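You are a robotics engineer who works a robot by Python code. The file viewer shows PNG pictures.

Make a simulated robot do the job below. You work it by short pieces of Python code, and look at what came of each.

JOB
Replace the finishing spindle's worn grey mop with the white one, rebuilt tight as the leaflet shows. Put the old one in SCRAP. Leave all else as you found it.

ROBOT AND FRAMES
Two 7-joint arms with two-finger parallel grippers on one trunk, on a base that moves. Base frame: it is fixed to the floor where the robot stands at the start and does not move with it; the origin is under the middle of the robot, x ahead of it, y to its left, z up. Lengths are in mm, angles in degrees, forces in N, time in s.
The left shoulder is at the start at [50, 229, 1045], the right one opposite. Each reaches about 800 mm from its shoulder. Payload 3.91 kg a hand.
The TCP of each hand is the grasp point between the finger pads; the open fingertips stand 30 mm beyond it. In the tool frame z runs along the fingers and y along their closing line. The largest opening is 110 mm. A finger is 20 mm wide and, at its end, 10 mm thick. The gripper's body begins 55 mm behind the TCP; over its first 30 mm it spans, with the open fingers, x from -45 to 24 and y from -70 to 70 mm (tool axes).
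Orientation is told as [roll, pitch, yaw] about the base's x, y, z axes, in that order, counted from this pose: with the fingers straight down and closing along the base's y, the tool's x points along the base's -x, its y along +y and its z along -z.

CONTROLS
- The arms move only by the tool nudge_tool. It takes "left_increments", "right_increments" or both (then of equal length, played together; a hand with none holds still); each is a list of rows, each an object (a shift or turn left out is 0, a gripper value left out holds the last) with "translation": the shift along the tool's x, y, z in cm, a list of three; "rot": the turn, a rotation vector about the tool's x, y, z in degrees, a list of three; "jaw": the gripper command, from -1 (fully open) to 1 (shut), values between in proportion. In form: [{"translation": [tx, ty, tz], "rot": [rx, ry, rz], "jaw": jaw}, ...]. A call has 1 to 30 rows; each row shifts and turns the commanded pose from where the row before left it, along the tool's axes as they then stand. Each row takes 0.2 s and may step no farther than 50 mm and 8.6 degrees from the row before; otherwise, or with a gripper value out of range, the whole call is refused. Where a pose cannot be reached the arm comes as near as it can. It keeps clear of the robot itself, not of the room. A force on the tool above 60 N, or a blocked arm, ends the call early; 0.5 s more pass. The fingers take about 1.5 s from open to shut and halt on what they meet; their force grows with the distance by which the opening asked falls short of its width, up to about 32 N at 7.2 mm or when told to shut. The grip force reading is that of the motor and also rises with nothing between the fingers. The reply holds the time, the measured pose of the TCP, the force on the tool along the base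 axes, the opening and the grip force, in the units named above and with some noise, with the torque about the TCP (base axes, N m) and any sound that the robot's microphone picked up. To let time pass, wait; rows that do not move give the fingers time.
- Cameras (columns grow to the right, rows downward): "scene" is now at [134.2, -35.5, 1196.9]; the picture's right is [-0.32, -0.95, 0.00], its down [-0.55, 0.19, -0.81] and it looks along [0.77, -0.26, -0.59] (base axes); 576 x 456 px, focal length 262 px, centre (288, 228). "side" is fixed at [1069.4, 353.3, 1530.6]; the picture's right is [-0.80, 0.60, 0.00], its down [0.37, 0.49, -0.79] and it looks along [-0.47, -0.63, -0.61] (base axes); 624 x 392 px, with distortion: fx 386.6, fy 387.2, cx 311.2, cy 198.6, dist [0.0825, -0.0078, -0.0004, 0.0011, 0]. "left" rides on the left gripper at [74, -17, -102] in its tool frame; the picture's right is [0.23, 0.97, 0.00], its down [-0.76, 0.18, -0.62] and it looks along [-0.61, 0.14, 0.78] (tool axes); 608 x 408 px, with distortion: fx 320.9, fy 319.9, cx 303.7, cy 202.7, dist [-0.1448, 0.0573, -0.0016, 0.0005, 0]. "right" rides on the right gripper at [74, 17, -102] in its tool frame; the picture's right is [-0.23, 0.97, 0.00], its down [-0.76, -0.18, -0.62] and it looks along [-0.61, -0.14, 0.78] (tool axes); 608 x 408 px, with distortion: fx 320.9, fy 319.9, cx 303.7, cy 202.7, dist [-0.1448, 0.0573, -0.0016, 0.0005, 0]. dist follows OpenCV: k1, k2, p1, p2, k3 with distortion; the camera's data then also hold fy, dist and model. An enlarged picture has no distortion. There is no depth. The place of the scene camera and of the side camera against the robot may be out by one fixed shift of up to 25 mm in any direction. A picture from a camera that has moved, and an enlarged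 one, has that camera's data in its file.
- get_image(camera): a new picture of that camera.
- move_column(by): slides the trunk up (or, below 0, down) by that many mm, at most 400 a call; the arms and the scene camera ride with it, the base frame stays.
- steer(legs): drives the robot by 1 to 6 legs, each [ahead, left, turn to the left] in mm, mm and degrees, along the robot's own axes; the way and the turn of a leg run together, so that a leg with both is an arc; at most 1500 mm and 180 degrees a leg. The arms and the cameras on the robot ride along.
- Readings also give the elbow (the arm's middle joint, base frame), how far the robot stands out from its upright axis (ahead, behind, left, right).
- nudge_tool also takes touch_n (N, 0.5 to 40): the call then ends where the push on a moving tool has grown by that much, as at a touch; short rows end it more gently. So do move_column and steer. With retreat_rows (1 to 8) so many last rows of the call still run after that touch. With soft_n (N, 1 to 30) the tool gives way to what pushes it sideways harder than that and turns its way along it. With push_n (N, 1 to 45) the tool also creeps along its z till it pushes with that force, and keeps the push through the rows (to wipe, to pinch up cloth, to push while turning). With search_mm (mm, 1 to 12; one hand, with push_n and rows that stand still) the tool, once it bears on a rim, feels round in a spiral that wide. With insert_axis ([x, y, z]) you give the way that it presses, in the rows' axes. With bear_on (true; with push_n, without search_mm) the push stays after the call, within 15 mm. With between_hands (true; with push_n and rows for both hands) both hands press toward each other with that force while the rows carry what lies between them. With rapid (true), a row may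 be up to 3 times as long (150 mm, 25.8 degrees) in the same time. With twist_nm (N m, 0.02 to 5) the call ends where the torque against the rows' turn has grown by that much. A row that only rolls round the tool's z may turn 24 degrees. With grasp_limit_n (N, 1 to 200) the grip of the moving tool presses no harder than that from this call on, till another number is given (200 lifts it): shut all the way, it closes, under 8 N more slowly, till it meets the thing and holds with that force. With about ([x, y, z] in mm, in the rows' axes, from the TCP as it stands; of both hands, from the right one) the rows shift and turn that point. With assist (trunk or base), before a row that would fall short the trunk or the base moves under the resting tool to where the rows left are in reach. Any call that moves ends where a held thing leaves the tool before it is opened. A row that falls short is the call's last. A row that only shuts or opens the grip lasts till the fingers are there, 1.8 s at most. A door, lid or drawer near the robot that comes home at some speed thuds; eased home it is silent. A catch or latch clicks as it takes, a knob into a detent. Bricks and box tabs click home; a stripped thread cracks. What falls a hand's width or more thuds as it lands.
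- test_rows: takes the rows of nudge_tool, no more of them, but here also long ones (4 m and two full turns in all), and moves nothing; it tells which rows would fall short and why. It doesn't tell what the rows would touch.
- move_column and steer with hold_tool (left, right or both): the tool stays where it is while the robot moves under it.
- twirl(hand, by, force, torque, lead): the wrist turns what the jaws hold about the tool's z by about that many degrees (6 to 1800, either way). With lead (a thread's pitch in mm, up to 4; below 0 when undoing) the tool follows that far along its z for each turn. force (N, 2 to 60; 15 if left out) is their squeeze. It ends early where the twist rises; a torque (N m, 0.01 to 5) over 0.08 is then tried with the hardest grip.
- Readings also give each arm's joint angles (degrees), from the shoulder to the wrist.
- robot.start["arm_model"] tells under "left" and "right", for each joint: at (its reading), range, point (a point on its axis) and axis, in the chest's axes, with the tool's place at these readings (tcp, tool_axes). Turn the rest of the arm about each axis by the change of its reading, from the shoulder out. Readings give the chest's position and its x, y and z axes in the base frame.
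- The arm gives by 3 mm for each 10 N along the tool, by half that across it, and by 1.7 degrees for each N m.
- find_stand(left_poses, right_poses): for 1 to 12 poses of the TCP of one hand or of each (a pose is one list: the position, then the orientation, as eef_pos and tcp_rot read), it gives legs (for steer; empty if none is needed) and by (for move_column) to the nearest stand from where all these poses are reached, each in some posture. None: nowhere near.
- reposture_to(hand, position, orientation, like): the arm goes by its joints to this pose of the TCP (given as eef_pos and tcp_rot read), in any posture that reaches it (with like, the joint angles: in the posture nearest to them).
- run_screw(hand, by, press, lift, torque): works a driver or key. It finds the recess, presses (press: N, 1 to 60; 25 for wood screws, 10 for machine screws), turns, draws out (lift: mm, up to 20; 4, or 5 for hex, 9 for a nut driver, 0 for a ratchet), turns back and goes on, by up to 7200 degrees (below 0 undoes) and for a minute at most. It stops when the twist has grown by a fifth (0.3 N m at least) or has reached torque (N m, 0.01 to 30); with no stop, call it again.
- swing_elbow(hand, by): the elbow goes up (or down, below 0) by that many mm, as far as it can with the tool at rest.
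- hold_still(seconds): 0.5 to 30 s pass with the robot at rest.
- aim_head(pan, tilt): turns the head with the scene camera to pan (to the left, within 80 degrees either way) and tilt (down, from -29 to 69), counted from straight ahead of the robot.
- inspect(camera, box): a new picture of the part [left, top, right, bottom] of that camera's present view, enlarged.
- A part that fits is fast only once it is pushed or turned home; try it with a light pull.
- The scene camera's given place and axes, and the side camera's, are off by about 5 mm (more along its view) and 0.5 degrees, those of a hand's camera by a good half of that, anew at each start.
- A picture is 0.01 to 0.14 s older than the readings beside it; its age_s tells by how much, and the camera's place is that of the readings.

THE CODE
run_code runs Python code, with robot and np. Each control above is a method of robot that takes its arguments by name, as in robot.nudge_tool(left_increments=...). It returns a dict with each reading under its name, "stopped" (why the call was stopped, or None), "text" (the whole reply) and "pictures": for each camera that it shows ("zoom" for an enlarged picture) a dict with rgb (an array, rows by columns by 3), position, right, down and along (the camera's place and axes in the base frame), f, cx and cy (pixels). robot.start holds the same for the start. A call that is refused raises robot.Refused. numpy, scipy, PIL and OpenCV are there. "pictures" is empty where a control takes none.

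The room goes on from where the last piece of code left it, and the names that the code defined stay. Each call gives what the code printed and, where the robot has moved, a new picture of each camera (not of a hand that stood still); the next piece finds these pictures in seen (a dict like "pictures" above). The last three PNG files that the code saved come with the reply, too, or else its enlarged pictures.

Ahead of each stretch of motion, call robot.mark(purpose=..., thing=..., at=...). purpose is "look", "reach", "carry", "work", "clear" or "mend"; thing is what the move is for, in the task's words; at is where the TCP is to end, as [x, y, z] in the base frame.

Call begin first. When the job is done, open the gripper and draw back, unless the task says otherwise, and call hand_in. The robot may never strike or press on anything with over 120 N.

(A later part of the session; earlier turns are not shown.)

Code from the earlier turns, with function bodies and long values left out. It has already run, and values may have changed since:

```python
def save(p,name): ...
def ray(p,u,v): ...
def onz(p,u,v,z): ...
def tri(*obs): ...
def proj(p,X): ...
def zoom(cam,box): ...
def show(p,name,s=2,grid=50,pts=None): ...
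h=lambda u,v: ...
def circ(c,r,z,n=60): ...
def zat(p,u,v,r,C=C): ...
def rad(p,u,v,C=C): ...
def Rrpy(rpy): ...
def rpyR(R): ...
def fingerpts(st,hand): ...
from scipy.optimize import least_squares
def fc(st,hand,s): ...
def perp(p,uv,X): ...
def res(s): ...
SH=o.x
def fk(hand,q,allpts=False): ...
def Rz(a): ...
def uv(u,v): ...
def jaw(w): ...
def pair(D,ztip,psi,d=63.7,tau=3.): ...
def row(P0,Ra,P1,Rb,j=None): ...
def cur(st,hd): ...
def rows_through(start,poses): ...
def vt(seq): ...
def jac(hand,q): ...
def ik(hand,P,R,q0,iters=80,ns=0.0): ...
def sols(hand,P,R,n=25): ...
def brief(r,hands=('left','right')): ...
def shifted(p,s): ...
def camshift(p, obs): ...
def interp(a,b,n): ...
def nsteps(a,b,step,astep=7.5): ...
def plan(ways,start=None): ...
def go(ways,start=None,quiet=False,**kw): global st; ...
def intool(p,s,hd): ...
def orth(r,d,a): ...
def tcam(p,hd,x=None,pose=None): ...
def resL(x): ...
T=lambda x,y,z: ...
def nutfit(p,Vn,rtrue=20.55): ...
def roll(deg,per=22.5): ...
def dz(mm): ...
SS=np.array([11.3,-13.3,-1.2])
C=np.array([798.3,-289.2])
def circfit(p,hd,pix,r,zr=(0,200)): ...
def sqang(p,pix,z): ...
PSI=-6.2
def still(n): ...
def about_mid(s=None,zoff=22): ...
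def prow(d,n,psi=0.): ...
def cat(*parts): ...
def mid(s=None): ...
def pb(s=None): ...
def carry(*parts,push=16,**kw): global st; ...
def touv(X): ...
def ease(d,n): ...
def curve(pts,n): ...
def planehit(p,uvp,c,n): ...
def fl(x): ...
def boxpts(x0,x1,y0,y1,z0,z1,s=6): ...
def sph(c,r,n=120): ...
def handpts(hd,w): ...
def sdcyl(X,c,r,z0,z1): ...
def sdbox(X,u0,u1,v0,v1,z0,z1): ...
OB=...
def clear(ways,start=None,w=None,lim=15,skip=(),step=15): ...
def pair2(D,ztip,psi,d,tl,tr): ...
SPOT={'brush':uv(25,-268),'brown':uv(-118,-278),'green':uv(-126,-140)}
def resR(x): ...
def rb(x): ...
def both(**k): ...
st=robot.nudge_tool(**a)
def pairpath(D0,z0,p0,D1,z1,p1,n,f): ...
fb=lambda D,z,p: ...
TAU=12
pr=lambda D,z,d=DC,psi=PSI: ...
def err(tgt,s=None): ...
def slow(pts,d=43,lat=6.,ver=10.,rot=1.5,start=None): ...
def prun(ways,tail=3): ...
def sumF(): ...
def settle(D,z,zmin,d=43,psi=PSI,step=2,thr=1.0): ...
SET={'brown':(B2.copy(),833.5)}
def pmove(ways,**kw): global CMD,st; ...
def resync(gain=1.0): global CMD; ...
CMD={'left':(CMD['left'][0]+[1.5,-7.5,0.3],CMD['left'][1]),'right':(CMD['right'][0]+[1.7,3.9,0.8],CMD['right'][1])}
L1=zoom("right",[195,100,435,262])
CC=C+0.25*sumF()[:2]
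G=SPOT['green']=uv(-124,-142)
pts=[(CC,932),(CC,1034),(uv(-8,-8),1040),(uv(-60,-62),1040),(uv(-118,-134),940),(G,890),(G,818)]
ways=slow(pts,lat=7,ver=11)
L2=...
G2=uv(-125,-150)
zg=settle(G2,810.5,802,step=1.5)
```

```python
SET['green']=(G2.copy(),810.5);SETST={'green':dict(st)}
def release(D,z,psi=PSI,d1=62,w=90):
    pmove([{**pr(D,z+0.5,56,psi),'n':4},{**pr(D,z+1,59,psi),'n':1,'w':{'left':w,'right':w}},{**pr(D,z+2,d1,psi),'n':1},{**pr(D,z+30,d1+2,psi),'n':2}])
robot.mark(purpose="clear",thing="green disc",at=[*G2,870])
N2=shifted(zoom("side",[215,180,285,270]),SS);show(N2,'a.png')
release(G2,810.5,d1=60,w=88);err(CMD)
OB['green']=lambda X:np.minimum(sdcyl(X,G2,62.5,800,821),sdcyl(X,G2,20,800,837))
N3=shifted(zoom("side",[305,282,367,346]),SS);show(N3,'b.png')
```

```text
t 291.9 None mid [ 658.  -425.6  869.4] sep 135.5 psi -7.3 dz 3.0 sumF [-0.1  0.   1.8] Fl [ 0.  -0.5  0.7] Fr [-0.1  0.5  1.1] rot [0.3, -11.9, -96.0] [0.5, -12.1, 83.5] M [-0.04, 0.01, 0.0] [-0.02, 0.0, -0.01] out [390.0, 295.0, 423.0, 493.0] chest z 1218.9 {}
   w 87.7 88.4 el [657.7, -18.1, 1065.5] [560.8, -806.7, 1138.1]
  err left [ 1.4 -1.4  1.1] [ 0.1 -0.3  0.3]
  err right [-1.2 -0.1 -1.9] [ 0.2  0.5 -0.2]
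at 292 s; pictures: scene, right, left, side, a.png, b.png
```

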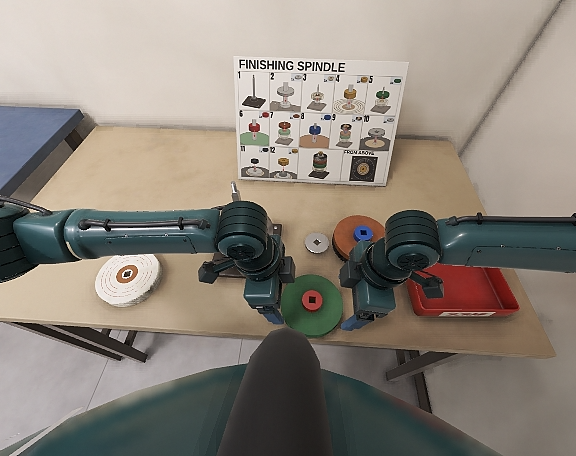

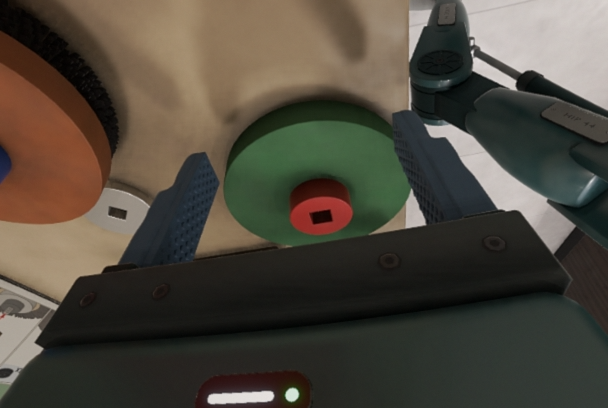

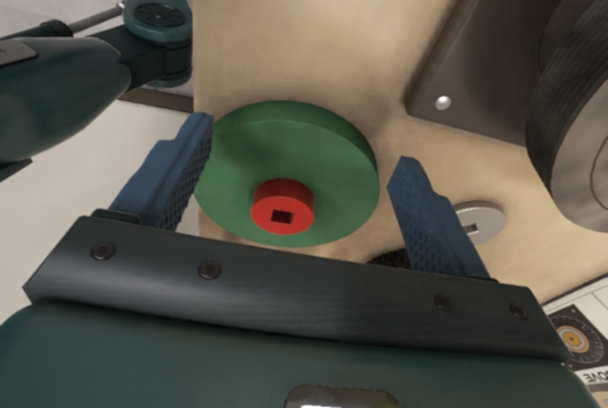

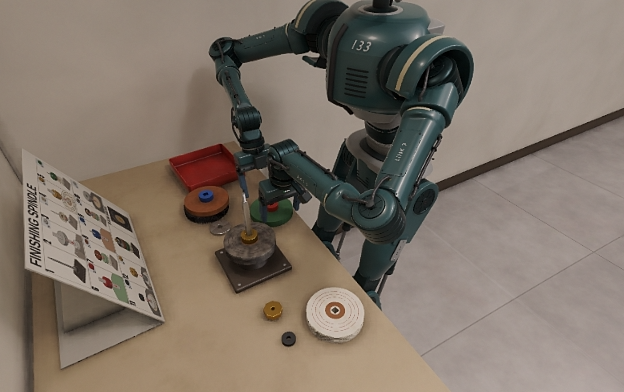

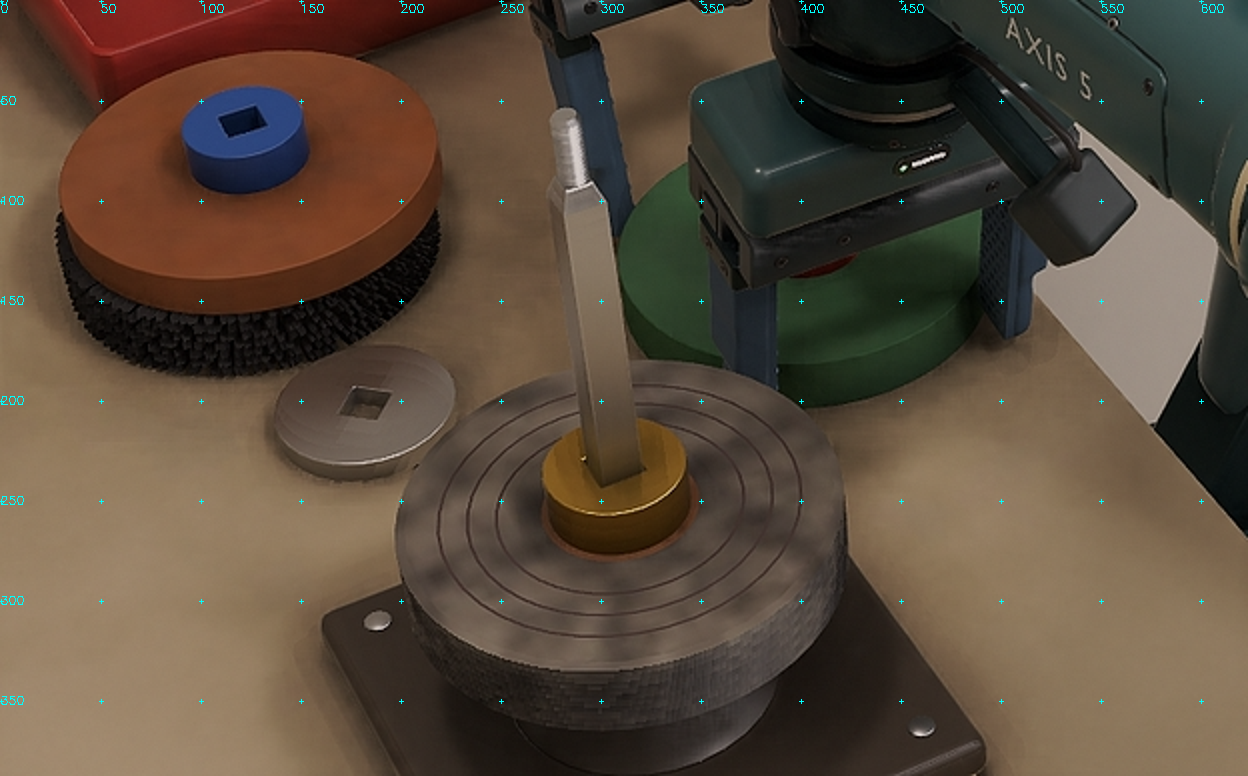

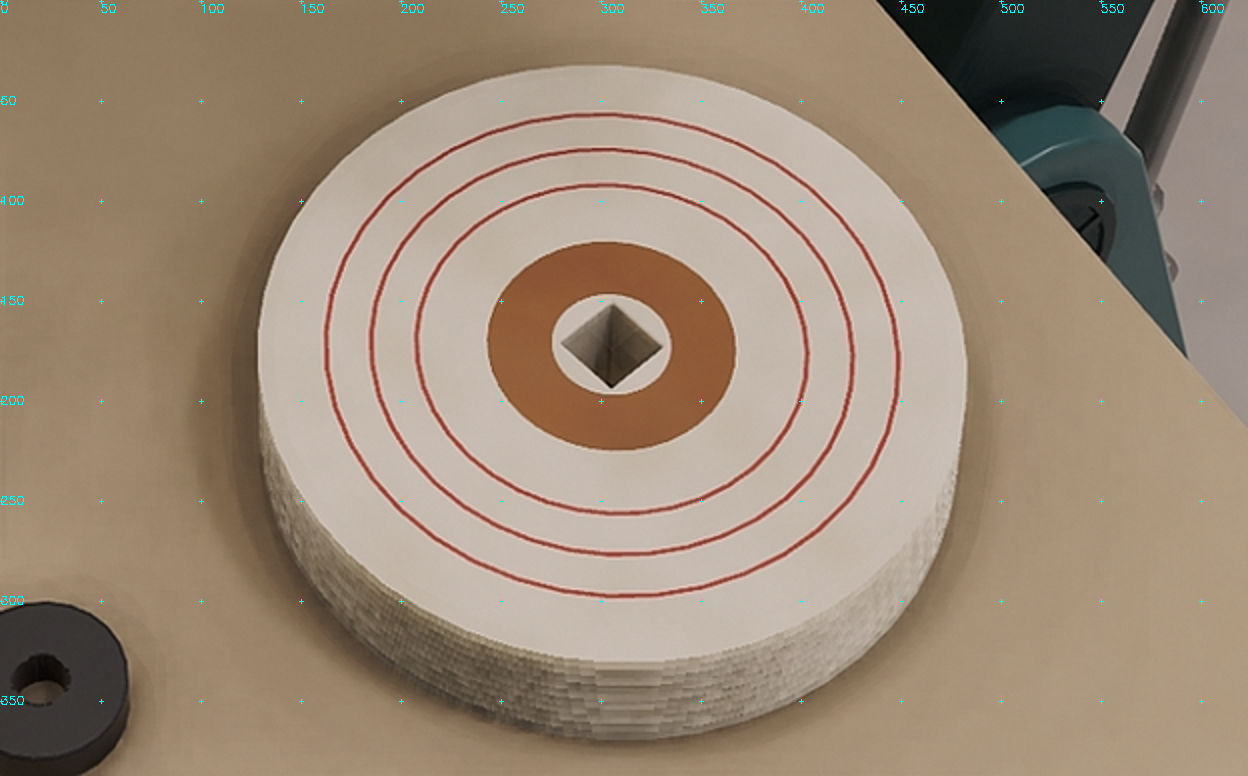

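```python
O1=tcam(zoom("right",[215,90,425,250]),'right',pose=cur(st,'right'));O2=tcam(zoom("left",[185,90,395,250]),'left',pose=cur(st,'left'))
show(O1,'a.png');show(O2,'b.png')
for n,(u,v,r_) in dict(ytop=(610,514,20),ybot=(612,553,20),moptop=(607,671,62.5),mopbot=(612,729,62.5)).items(): print(n,zat(N2,*h(u,v),r_,C))
print(rad(N2,*h(542,472),C),rad(N2,*h(688,463),C))
print('white',sqang(N3,[(613,302),(663,347),(611,388),(560,343)],825.3))
Wc=zoom("scene",[90,240,170,312]);show(Wc,'c.png')
def tiltpose(G,yaw,alpha,back=18):
    # left hand, camera underneath/outward; yaw as psi (0: leaning toward +y)
    P,R=pair((0,0),0,yaw,0,alpha)['left'];return (np.array(G,float)-back*R[:,2],R)
YG=[C[0],C[1],901.5]
n_=Rz(PSI)@[0,1,0.]
wait=pair(uv(-70,-170),1000,PSI-25,0,TAU)['right']
ways=[{**pr(G2,900,66),'step':20},{'left':pair(uv(-120,-40),960,PSI,0,22)['left'],'right':pair(uv(-100,-200),965,PSI-12,0,TAU)['right'],'step':28,'w':{'left':58,'right':80}},
      {'left':tiltpose([*uv(-60,55),940],PSI,38),'right':wait,'step':30},{'left':tiltpose([*uv(-4,55),922],PSI,45),'step':22},{'left':tiltpose([*uv(0,12),910],PSI,45),'step':14}]
print(clear(ways+[{'left':tiltpose(YG,PSI,45)},{'left':tiltpose([*C,1050],PSI,45)},{'left':tiltpose([*uv(-92,241),1000],PSI+11,45)},{'left':tiltpose([*uv(-92,241),844],PSI+11,45)}],CMD,lim=25))
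a=plan(ways+[{'left':tiltpose(YG,PSI,45),'n':1},{'left':tiltpose([*C,1050],PSI,45),'n':1},{'left':tiltpose([*uv(-92,241),1000],PSI+11,45),'n':1},{'left':tiltpose([*uv(-92,241),844],PSI+11,45),'n':1}],CMD);print(len(a['left_increments']),robot.test_rows(**a)['text'])
```

```text
ytop 899.8
ybot 885.2
moptop 883.7
mopbot 861.6
(18.8, 900.8) (20.6, 896.3)
white (array([733.4, -41.9, 825.3]), 5.1, np.float64(12.7))
{('left', 'finger', 'stack'): (2.9, 5), ('left', 'finger', 'spacer'): (9.0, 5), ('left', 'finger', 'shaft'): (20.5, 4), ('left', 'body', 'shaft'): (11.3, 6), ('left', 'finger', 'white'): (2.4, 8)}
21 every row is in reach
at 292 s; pictures: scene, side, a.png, b.png, c.png
```

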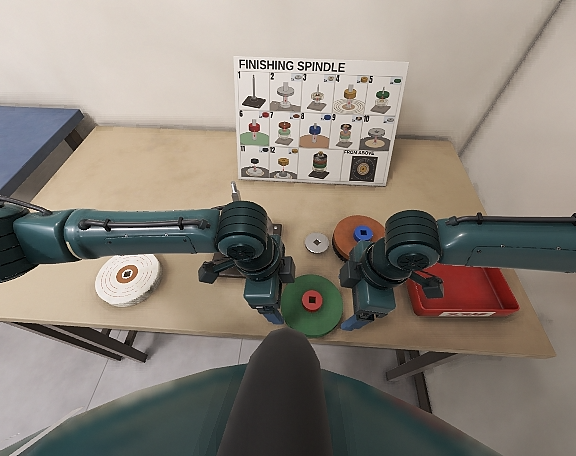

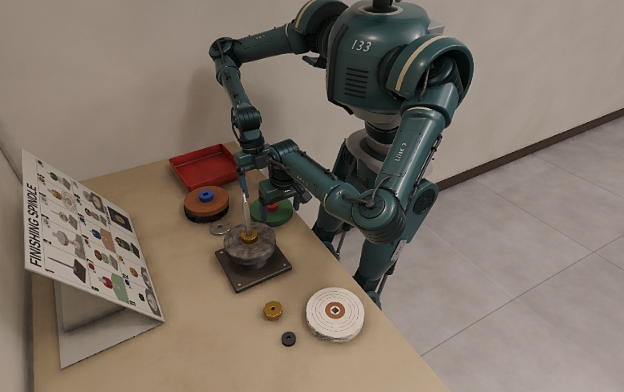

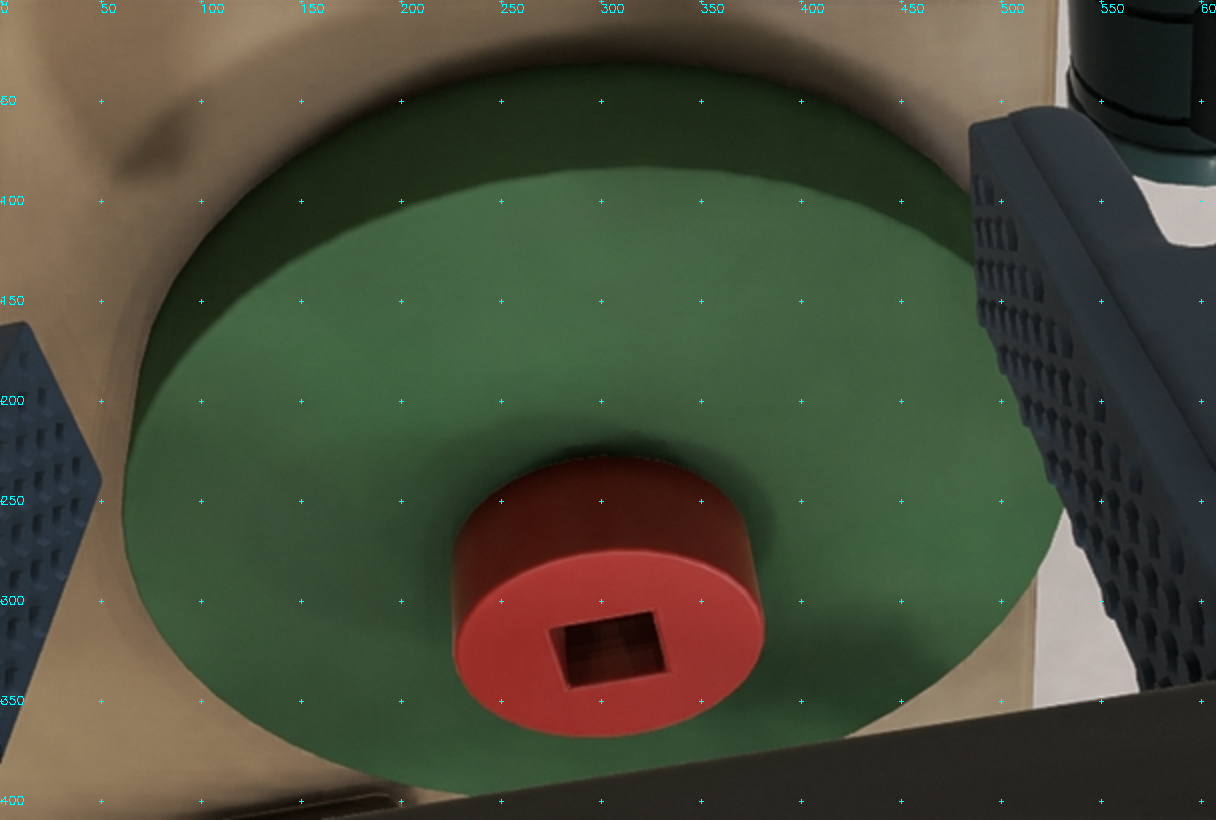

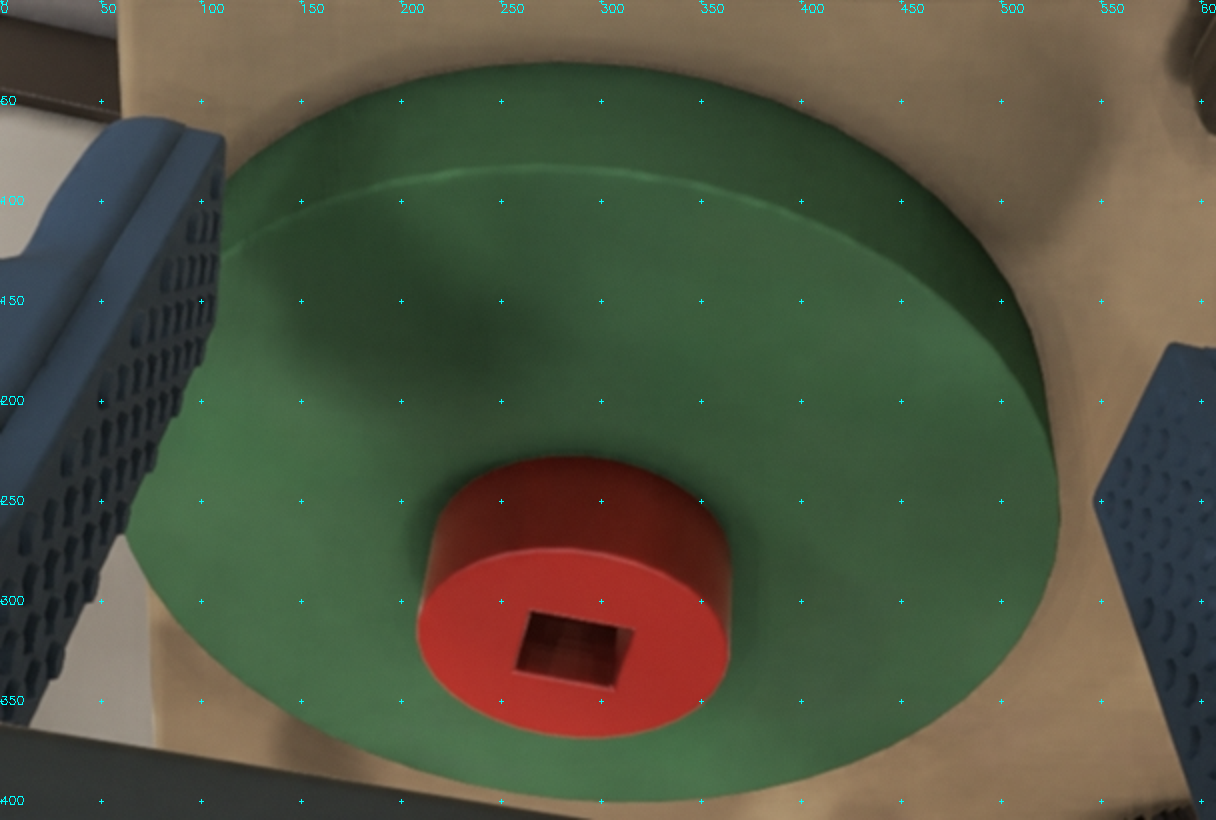

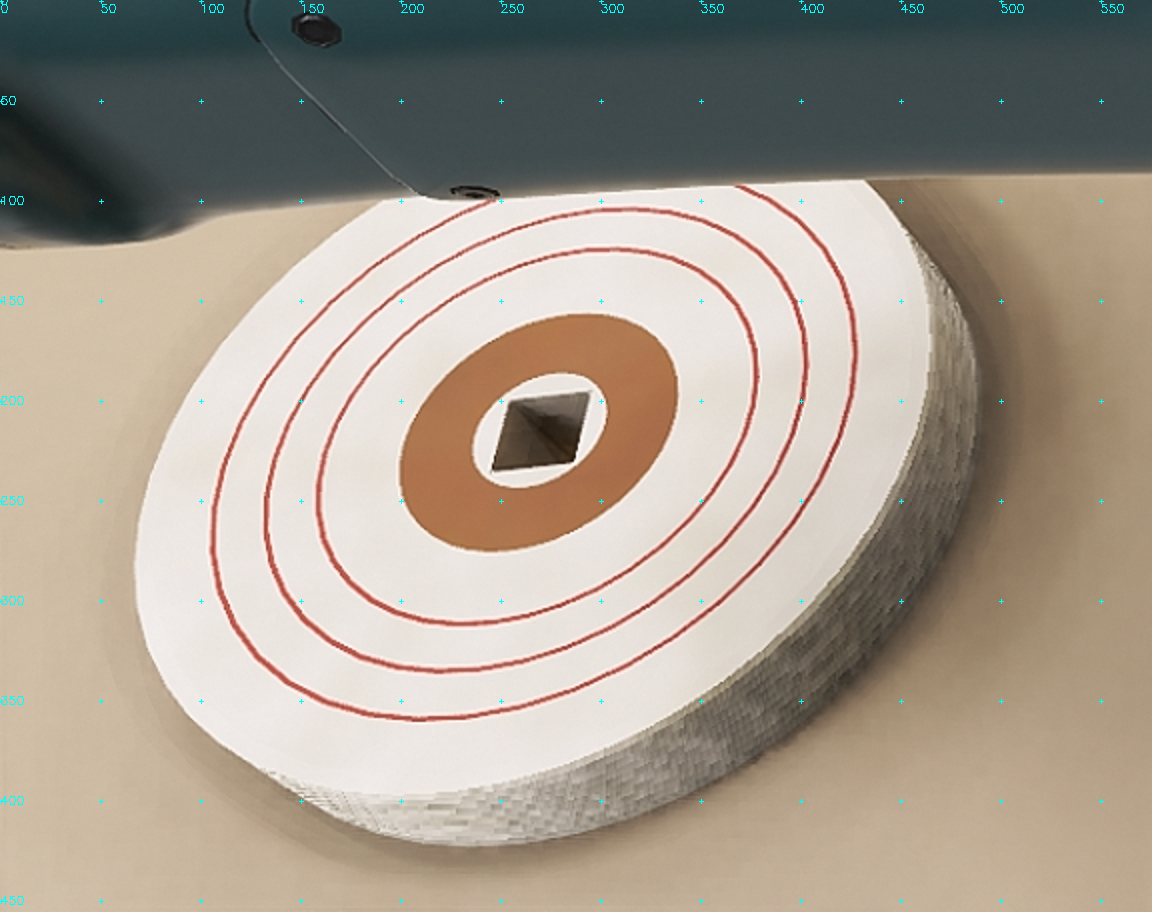

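```python
print('white scene',sqang(shifted(Wc,SH),[(509,399),(591,391),(575,462),(491,472)],825.3),tri((shifted(Wc,SH),*h(541.5,431)),(N3,*h(611.7,345))))
X,e=tri((O1,*h(610,650)),(O2,*h(574,650)));print('red',X,e,sqang(O1,[(548,628),(654,610),(668,670),(567,690)],X[2]),sqang(O2,[(528,609),(635,630),(615,689),(513,672)],X[2]));GREENP=X
resync(0.5)
robot.mark(purpose="reach",thing="yellow spacer",at=tiltpose([*C,902.5],PSI,45)[0].tolist())
pmove(ways);err(CMD)
P1=zoom("left",[185,90,425,260]);show(P1,'a.png')
P2=zoom("scene",[195,190,285,262]);show(P2,'b.png')
P3=zoom("side",[218,205,288,262]);show(P3,'c.png')
```

```text
white scene (array([728.1, -36.6, 825.3]), 5.3, np.float64(13.5)) (array([730.7, -39.3, 825.7]), [3.7, 3.7])
red [ 657.5 -425.7  834.7] [0.9, 0.9] (array([ 656.7, -425.7,  834.7]), -6.8, np.float64(13.3)) (array([ 658.2, -426.3,  834.7]), -6.3, np.float64(13.4))
t 295.9 None mid [ 754.7 -359.6  977.5] sep 237.6 psi -26.0 dz -106.6 sumF [-0.3  0.3  0.6] Fl [-0.2  0.7  0.4] Fr [-0.1 -0.4  0.2] rot [0.3, -44.8, -96.4] [0.5, -11.9, 58.8] M [0.02, -0.03, 0.0] [0.03, 0.01, -0.02] out [511.0, 295.0, 527.0, 452.0] chest z 1218.9 {}
   w 57.9 80.4 el [601.7, 79.4, 1093.2] [600.3, -777.0, 1211.9]
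  err left [0.2 0.5 1.5] [ 0.2 -0.2  0. ]
  err right [1.  1.  1.5] [0.2 0.5 0.1]
at 296 s; pictures: scene, right, left, side, a.png, b.png, c.png
```

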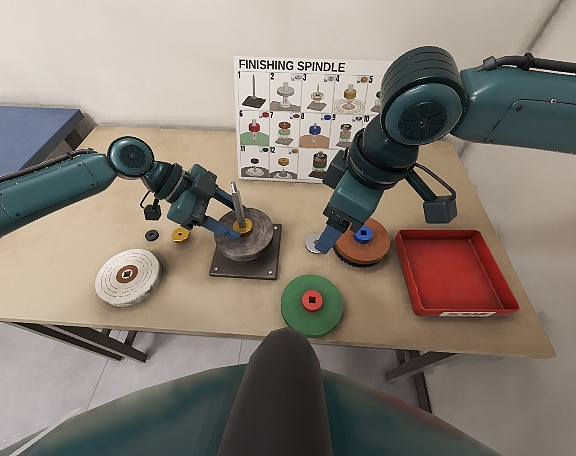

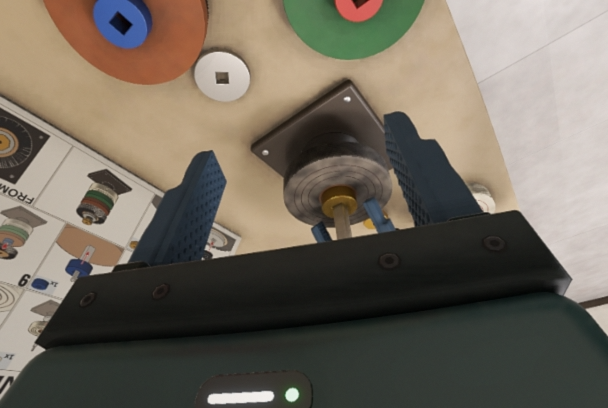

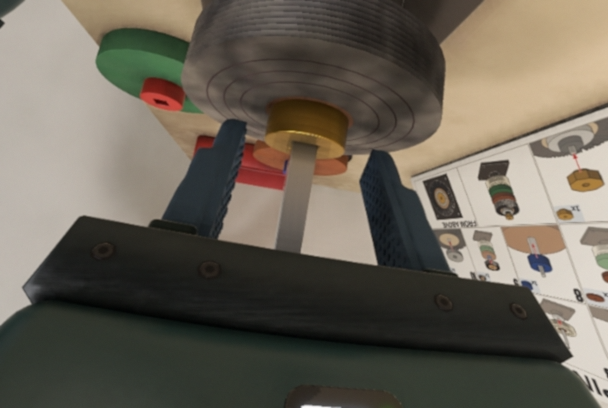

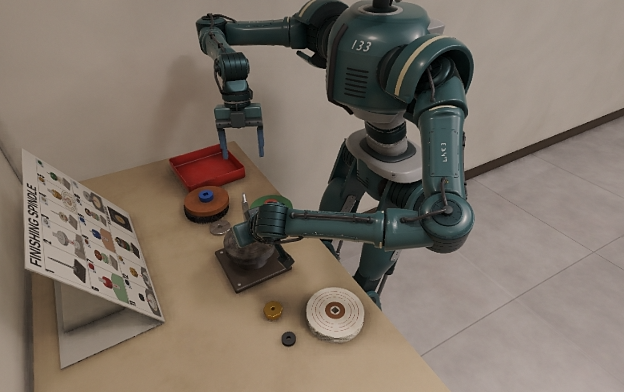

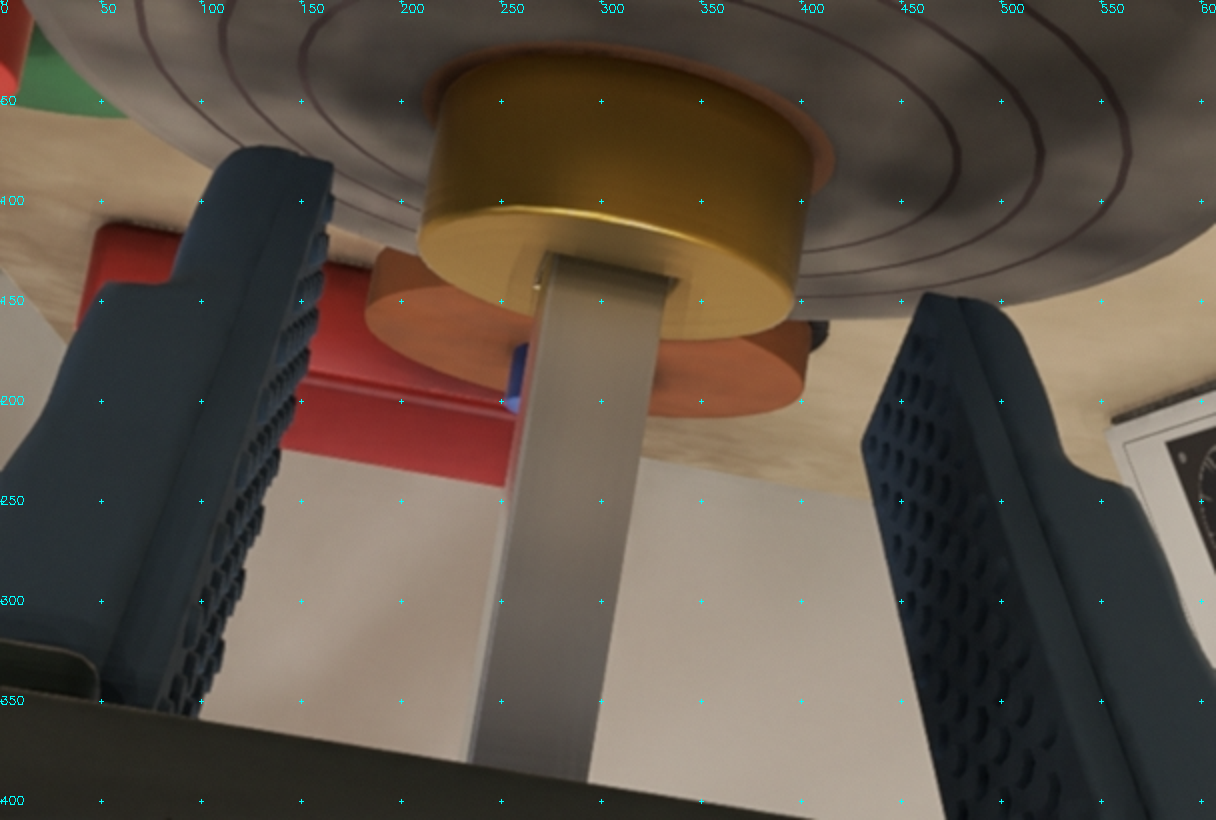

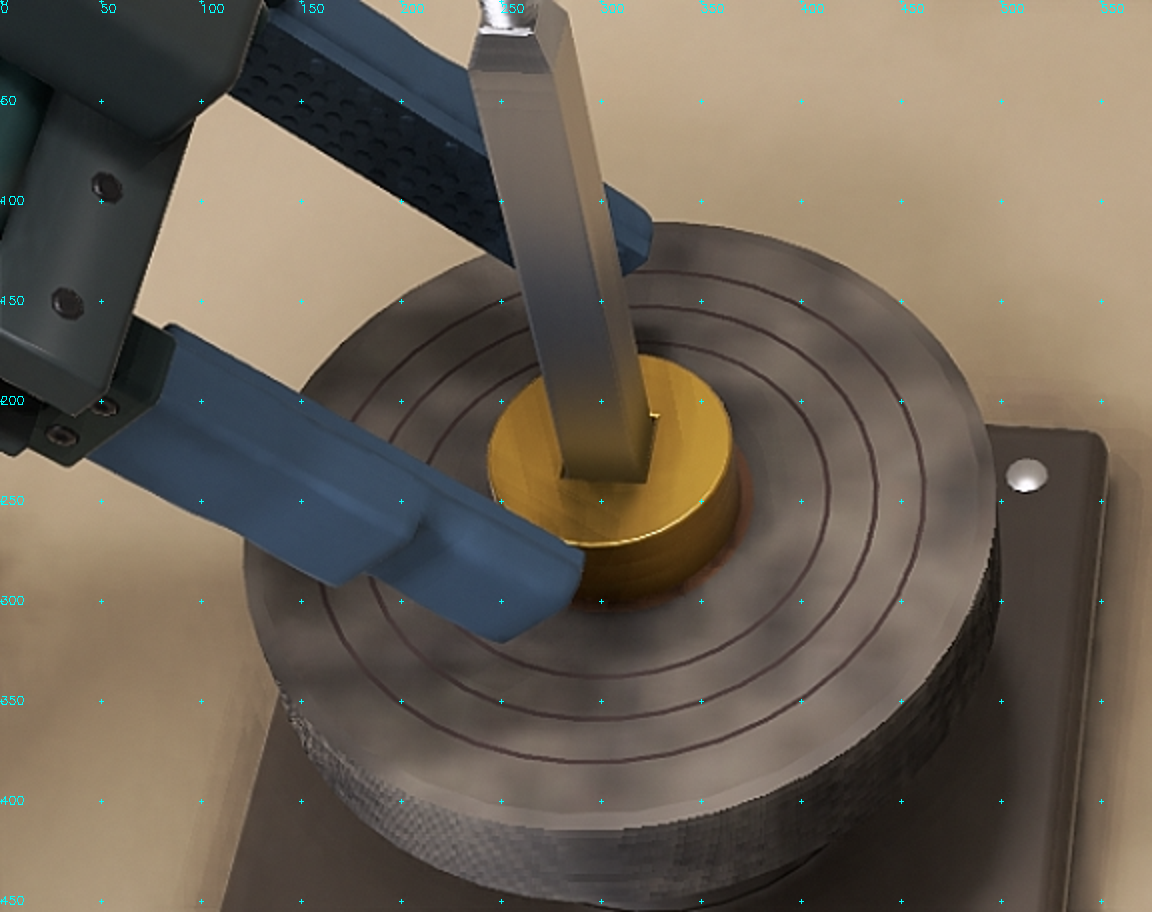

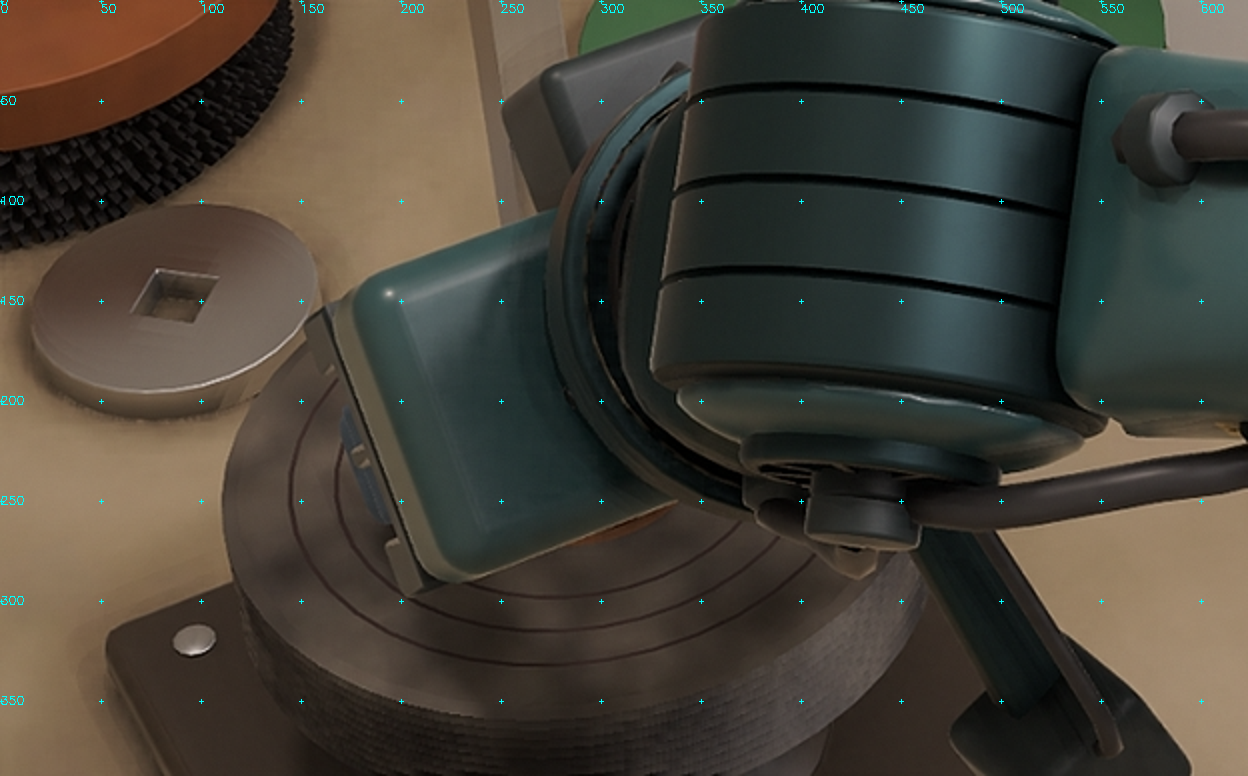

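```python
def fitcirc(obs,r,x0,fixz=None):
    """horizontal circle of radius r through pixel rays; residual = distance ray<->circle"""
    t=np.linspace(0,2*np.pi,1440);U=np.stack([np.cos(t),np.sin(t),0*t],1)*r
    rays=[ray(p,*h(u,v)) for p,pix in obs for u,v in pix]
    def f(x):
        c=np.array([x[0],x[1],fixz if fixz is not None else x[2]]);out=[]
        for o,d in rays:
            Y=c+U-o;dd=np.linalg.norm(Y-np.outer(Y@d,d),axis=1).min()
            hit=o+d*(c[2]-o[2])/d[2];out.append(dd*np.sign(np.linalg.norm(hit[:2]-c[:2])-r))
        return np.array(out)
    o=least_squares(f,np.array(x0,float),diff_step=None,x_scale=1.0,method='lm' if False else 'trf',jac='3-point');return o.x.round(1),np.abs(o.fun).max().round(2)
p1=tcam(P1,'left',pose=CMD['left'])
pix=[(417,241),(450,216),(520,206),(600,212),(700,240),(770,278),(795,307),(760,332),(700,339),(520,315),(450,281)]
print(fitcirc([(p1,pix)],20,[*C,900]),fitcirc([(p1,pix)],19.7,[*C,900]),fitcirc([(p1,pix)],20,[*C,900],fixz=899.8))
show(P1,'a.png',pts=proj(p1,np.vstack([circ(C,20,899.8),circ(C,20,884)])))
```

```text
(array([ 797.1, -292.3,  896.8]), np.float64(0.44)) (array([ 797.1, -290. ,  897.5]), np.float64(0.43)) (array([ 796.9, -283.6,  900. ]), np.float64(1.23))
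at 296 s; pictures: a.png
```

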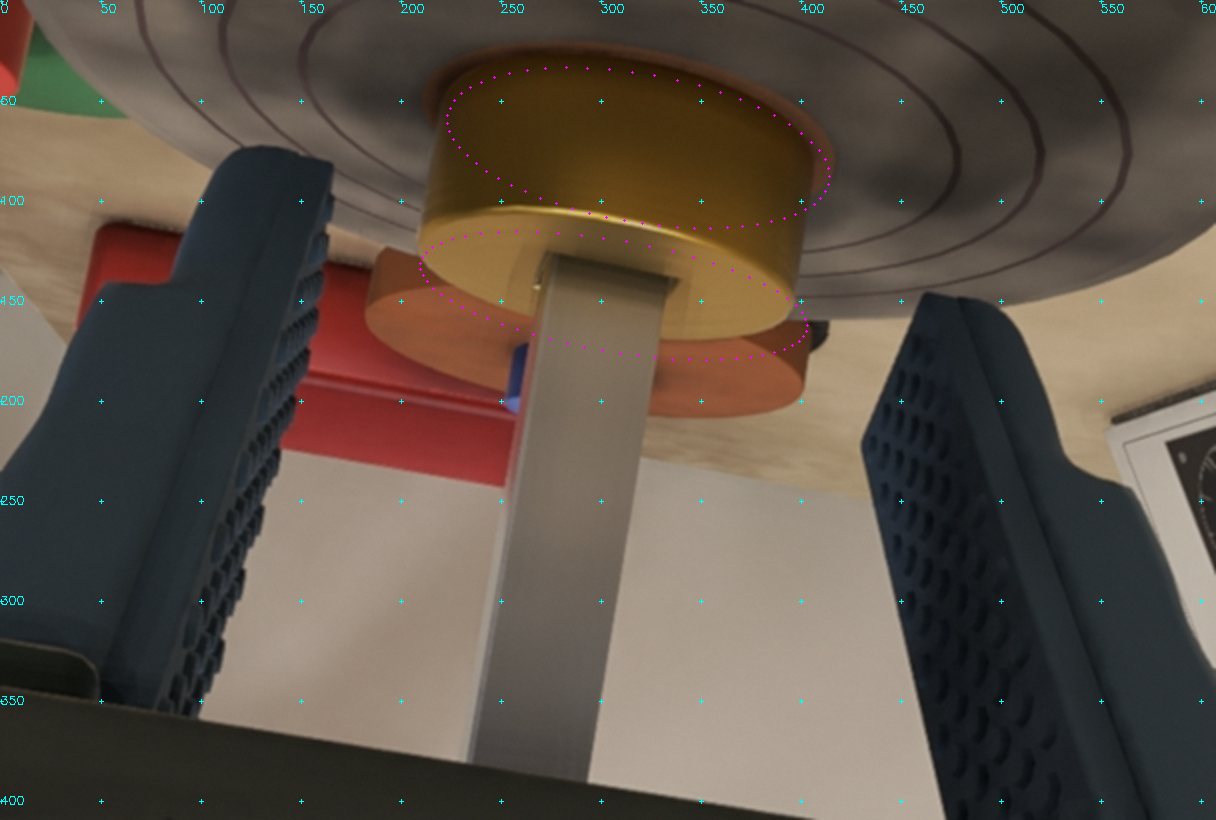

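```python
YG=np.array([797.1,-289.7,900.5])
def lmove(ways,**kw):
    global CMD,st
    a=plan(ways,CMD);t=robot.test_rows(**a)
    if 'every row is in reach' not in t['text']: print('NOT MOVED',t['text']);raise RuntimeError('unreachable')
    st=robot.nudge_tool(**a,**kw)
    for hd in('left','right'):
        if any(hd in w for w in ways): CMD[hd]=cur(st,hd) if st['stopped'] else [w[hd] for w in ways if hd in w][-1]
    brief(st,[k.split('_')[0] for k in a])
CMD={hd:CMD[hd] for hd in('left','right')}
lmove([{'left':tiltpose(YG,PSI,45),'n':3,'w':{'left':48}},{'left':tiltpose(YG,PSI,45),'n':1}])
st=robot.nudge_tool(left_increments=[{'jaw':1},{},{}],grasp_limit_n=22);brief(st,['left'])
P4=zoom("left",[185,90,425,260]);show(P4,'a.png')
```

```text
t 296.8 stopped: None
  left [799.6, -275.6, 912.3] [0.3, -44.8, -96.4] F [-0.2, -1.2, -0.1] M [-0.01, -0.02, 0.0] w 47.8 g 0.1 q [49.8, 48.7, -66.1, 95.9, 101.6, -57.0, -60.1] el [604.8, 71.4, 1083.9]
  chest [334.4, -350.7, 1218.9] base [341.8, -352.9, -6.4] out [509.0, 295.0, 521.0, 452.0]
  extra {"left joints allow a turn about the tool's z of": [110.0, -270.0]}
t 298.4 stopped: None
  left [799.7, -275.6, 912.4] [0.3, -44.8, -96.4] F [0.2, -0.9, 0.6] M [0.01, 0.04, -0.01] w 39.4 g 17.4 q [49.8, 48.7, -66.1, 95.9, 101.6, -57.0, -60.1] el [604.8, 71.4, 1083.9]
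  chest [334.4, -350.7, 1218.9] base [341.8, -352.9, -6.4] out [509.0, 295.0, 521.0, 452.0]
  extra {'left_mean force': [0.03, -0.01, 0.04], 'right_mean force': [0.08, -0.13, 0.0], "left joints allow a turn about the tool's z of": [110.0, -270.0]}
at 298 s; pictures: scene, left, side, a.png
```

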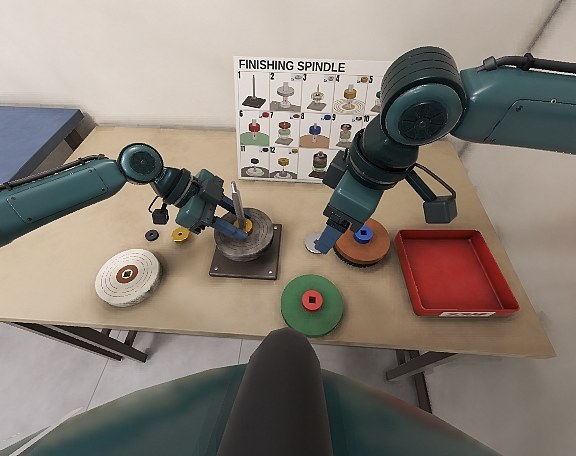

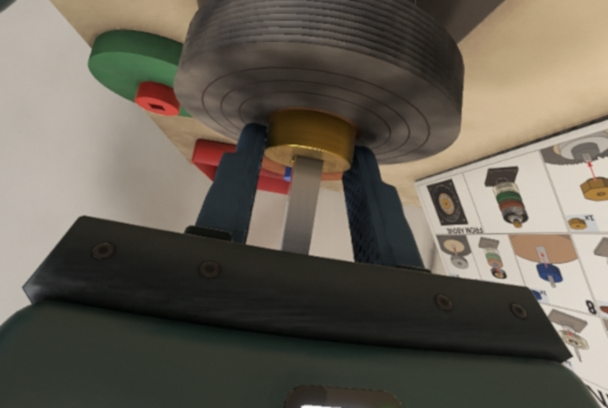

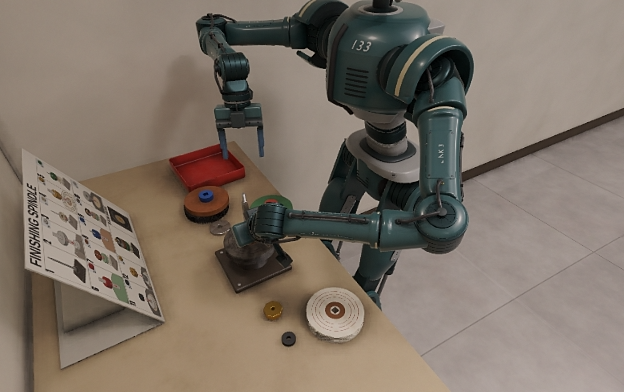

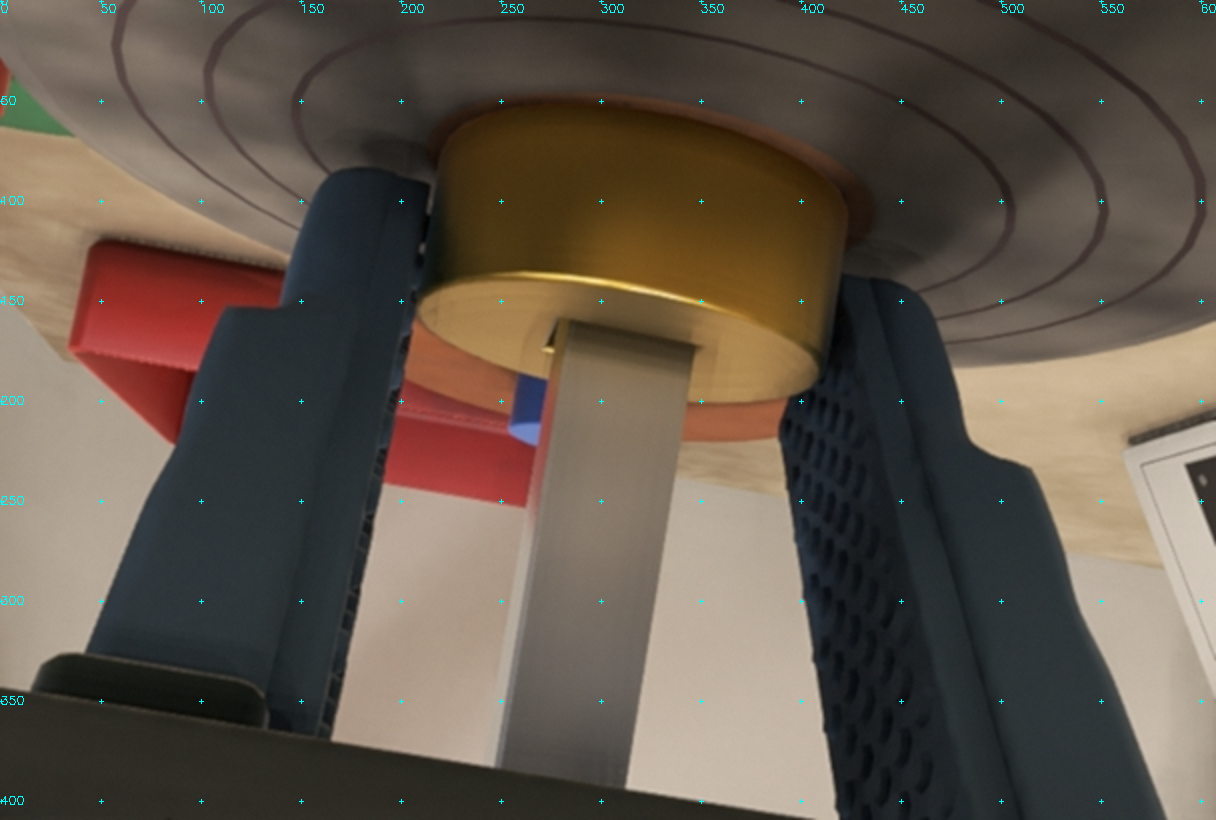

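```python
WP=np.array([731.,-39.5])
robot.mark(purpose="carry",thing="yellow spacer",at=tiltpose([*WP,843],PSI+11,45)[0].tolist())
lmove([{'left':tiltpose(YG+[0,0,12],PSI,45),'n':2},{'left':tiltpose(YG+[0,0,148],PSI,45),'step':13},{'left':tiltpose([*uv(-25,70),1040],PSI+3,45),'step':26},{'left':tiltpose([*uv(-80,215),940],PSI+10,45),'step':36},{'left':tiltpose([*WP,880],PSI+11,45),'step':25},{'left':tiltpose([*WP,858],PSI+11,45),'step':11},{'left':tiltpose([*WP,858],PSI+11,45),'n':1}])
err({'left':CMD['left']})
Q1=zoom("left",[165,20,445,210]);show(Q1,'a.png')
Q2=zoom("scene",[80,235,175,315]);show(Q2,'b.png')
Q3=zoom("side",[295,275,375,345]);show(Q3,'c.png')
```

```text
t 304.2 stopped: None
  left [728.6, -26.3, 870.6] [0.4, -44.8, -85.6] F [0.2, 0.7, -2.0] M [0.05, -0.06, 0.0] w 39.4 g 17.5 q [28.2, 83.2, -62.5, 94.9, 135.4, -50.8, -100.9] el [474.0, 170.3, 1173.4]
  chest [334.9, -351.3, 1216.9] base [341.8, -352.9, -6.4] out [439.0, 295.0, 589.0, 452.0]
  extra {"left joints allow a turn about the tool's z of": [70.0, -270.0]}
  err left [-1.3  0.5 -0.1] [ 0.2 -0.3 -0.1]
at 304 s; pictures: scene, left, side, a.png, b.png, c.png
```

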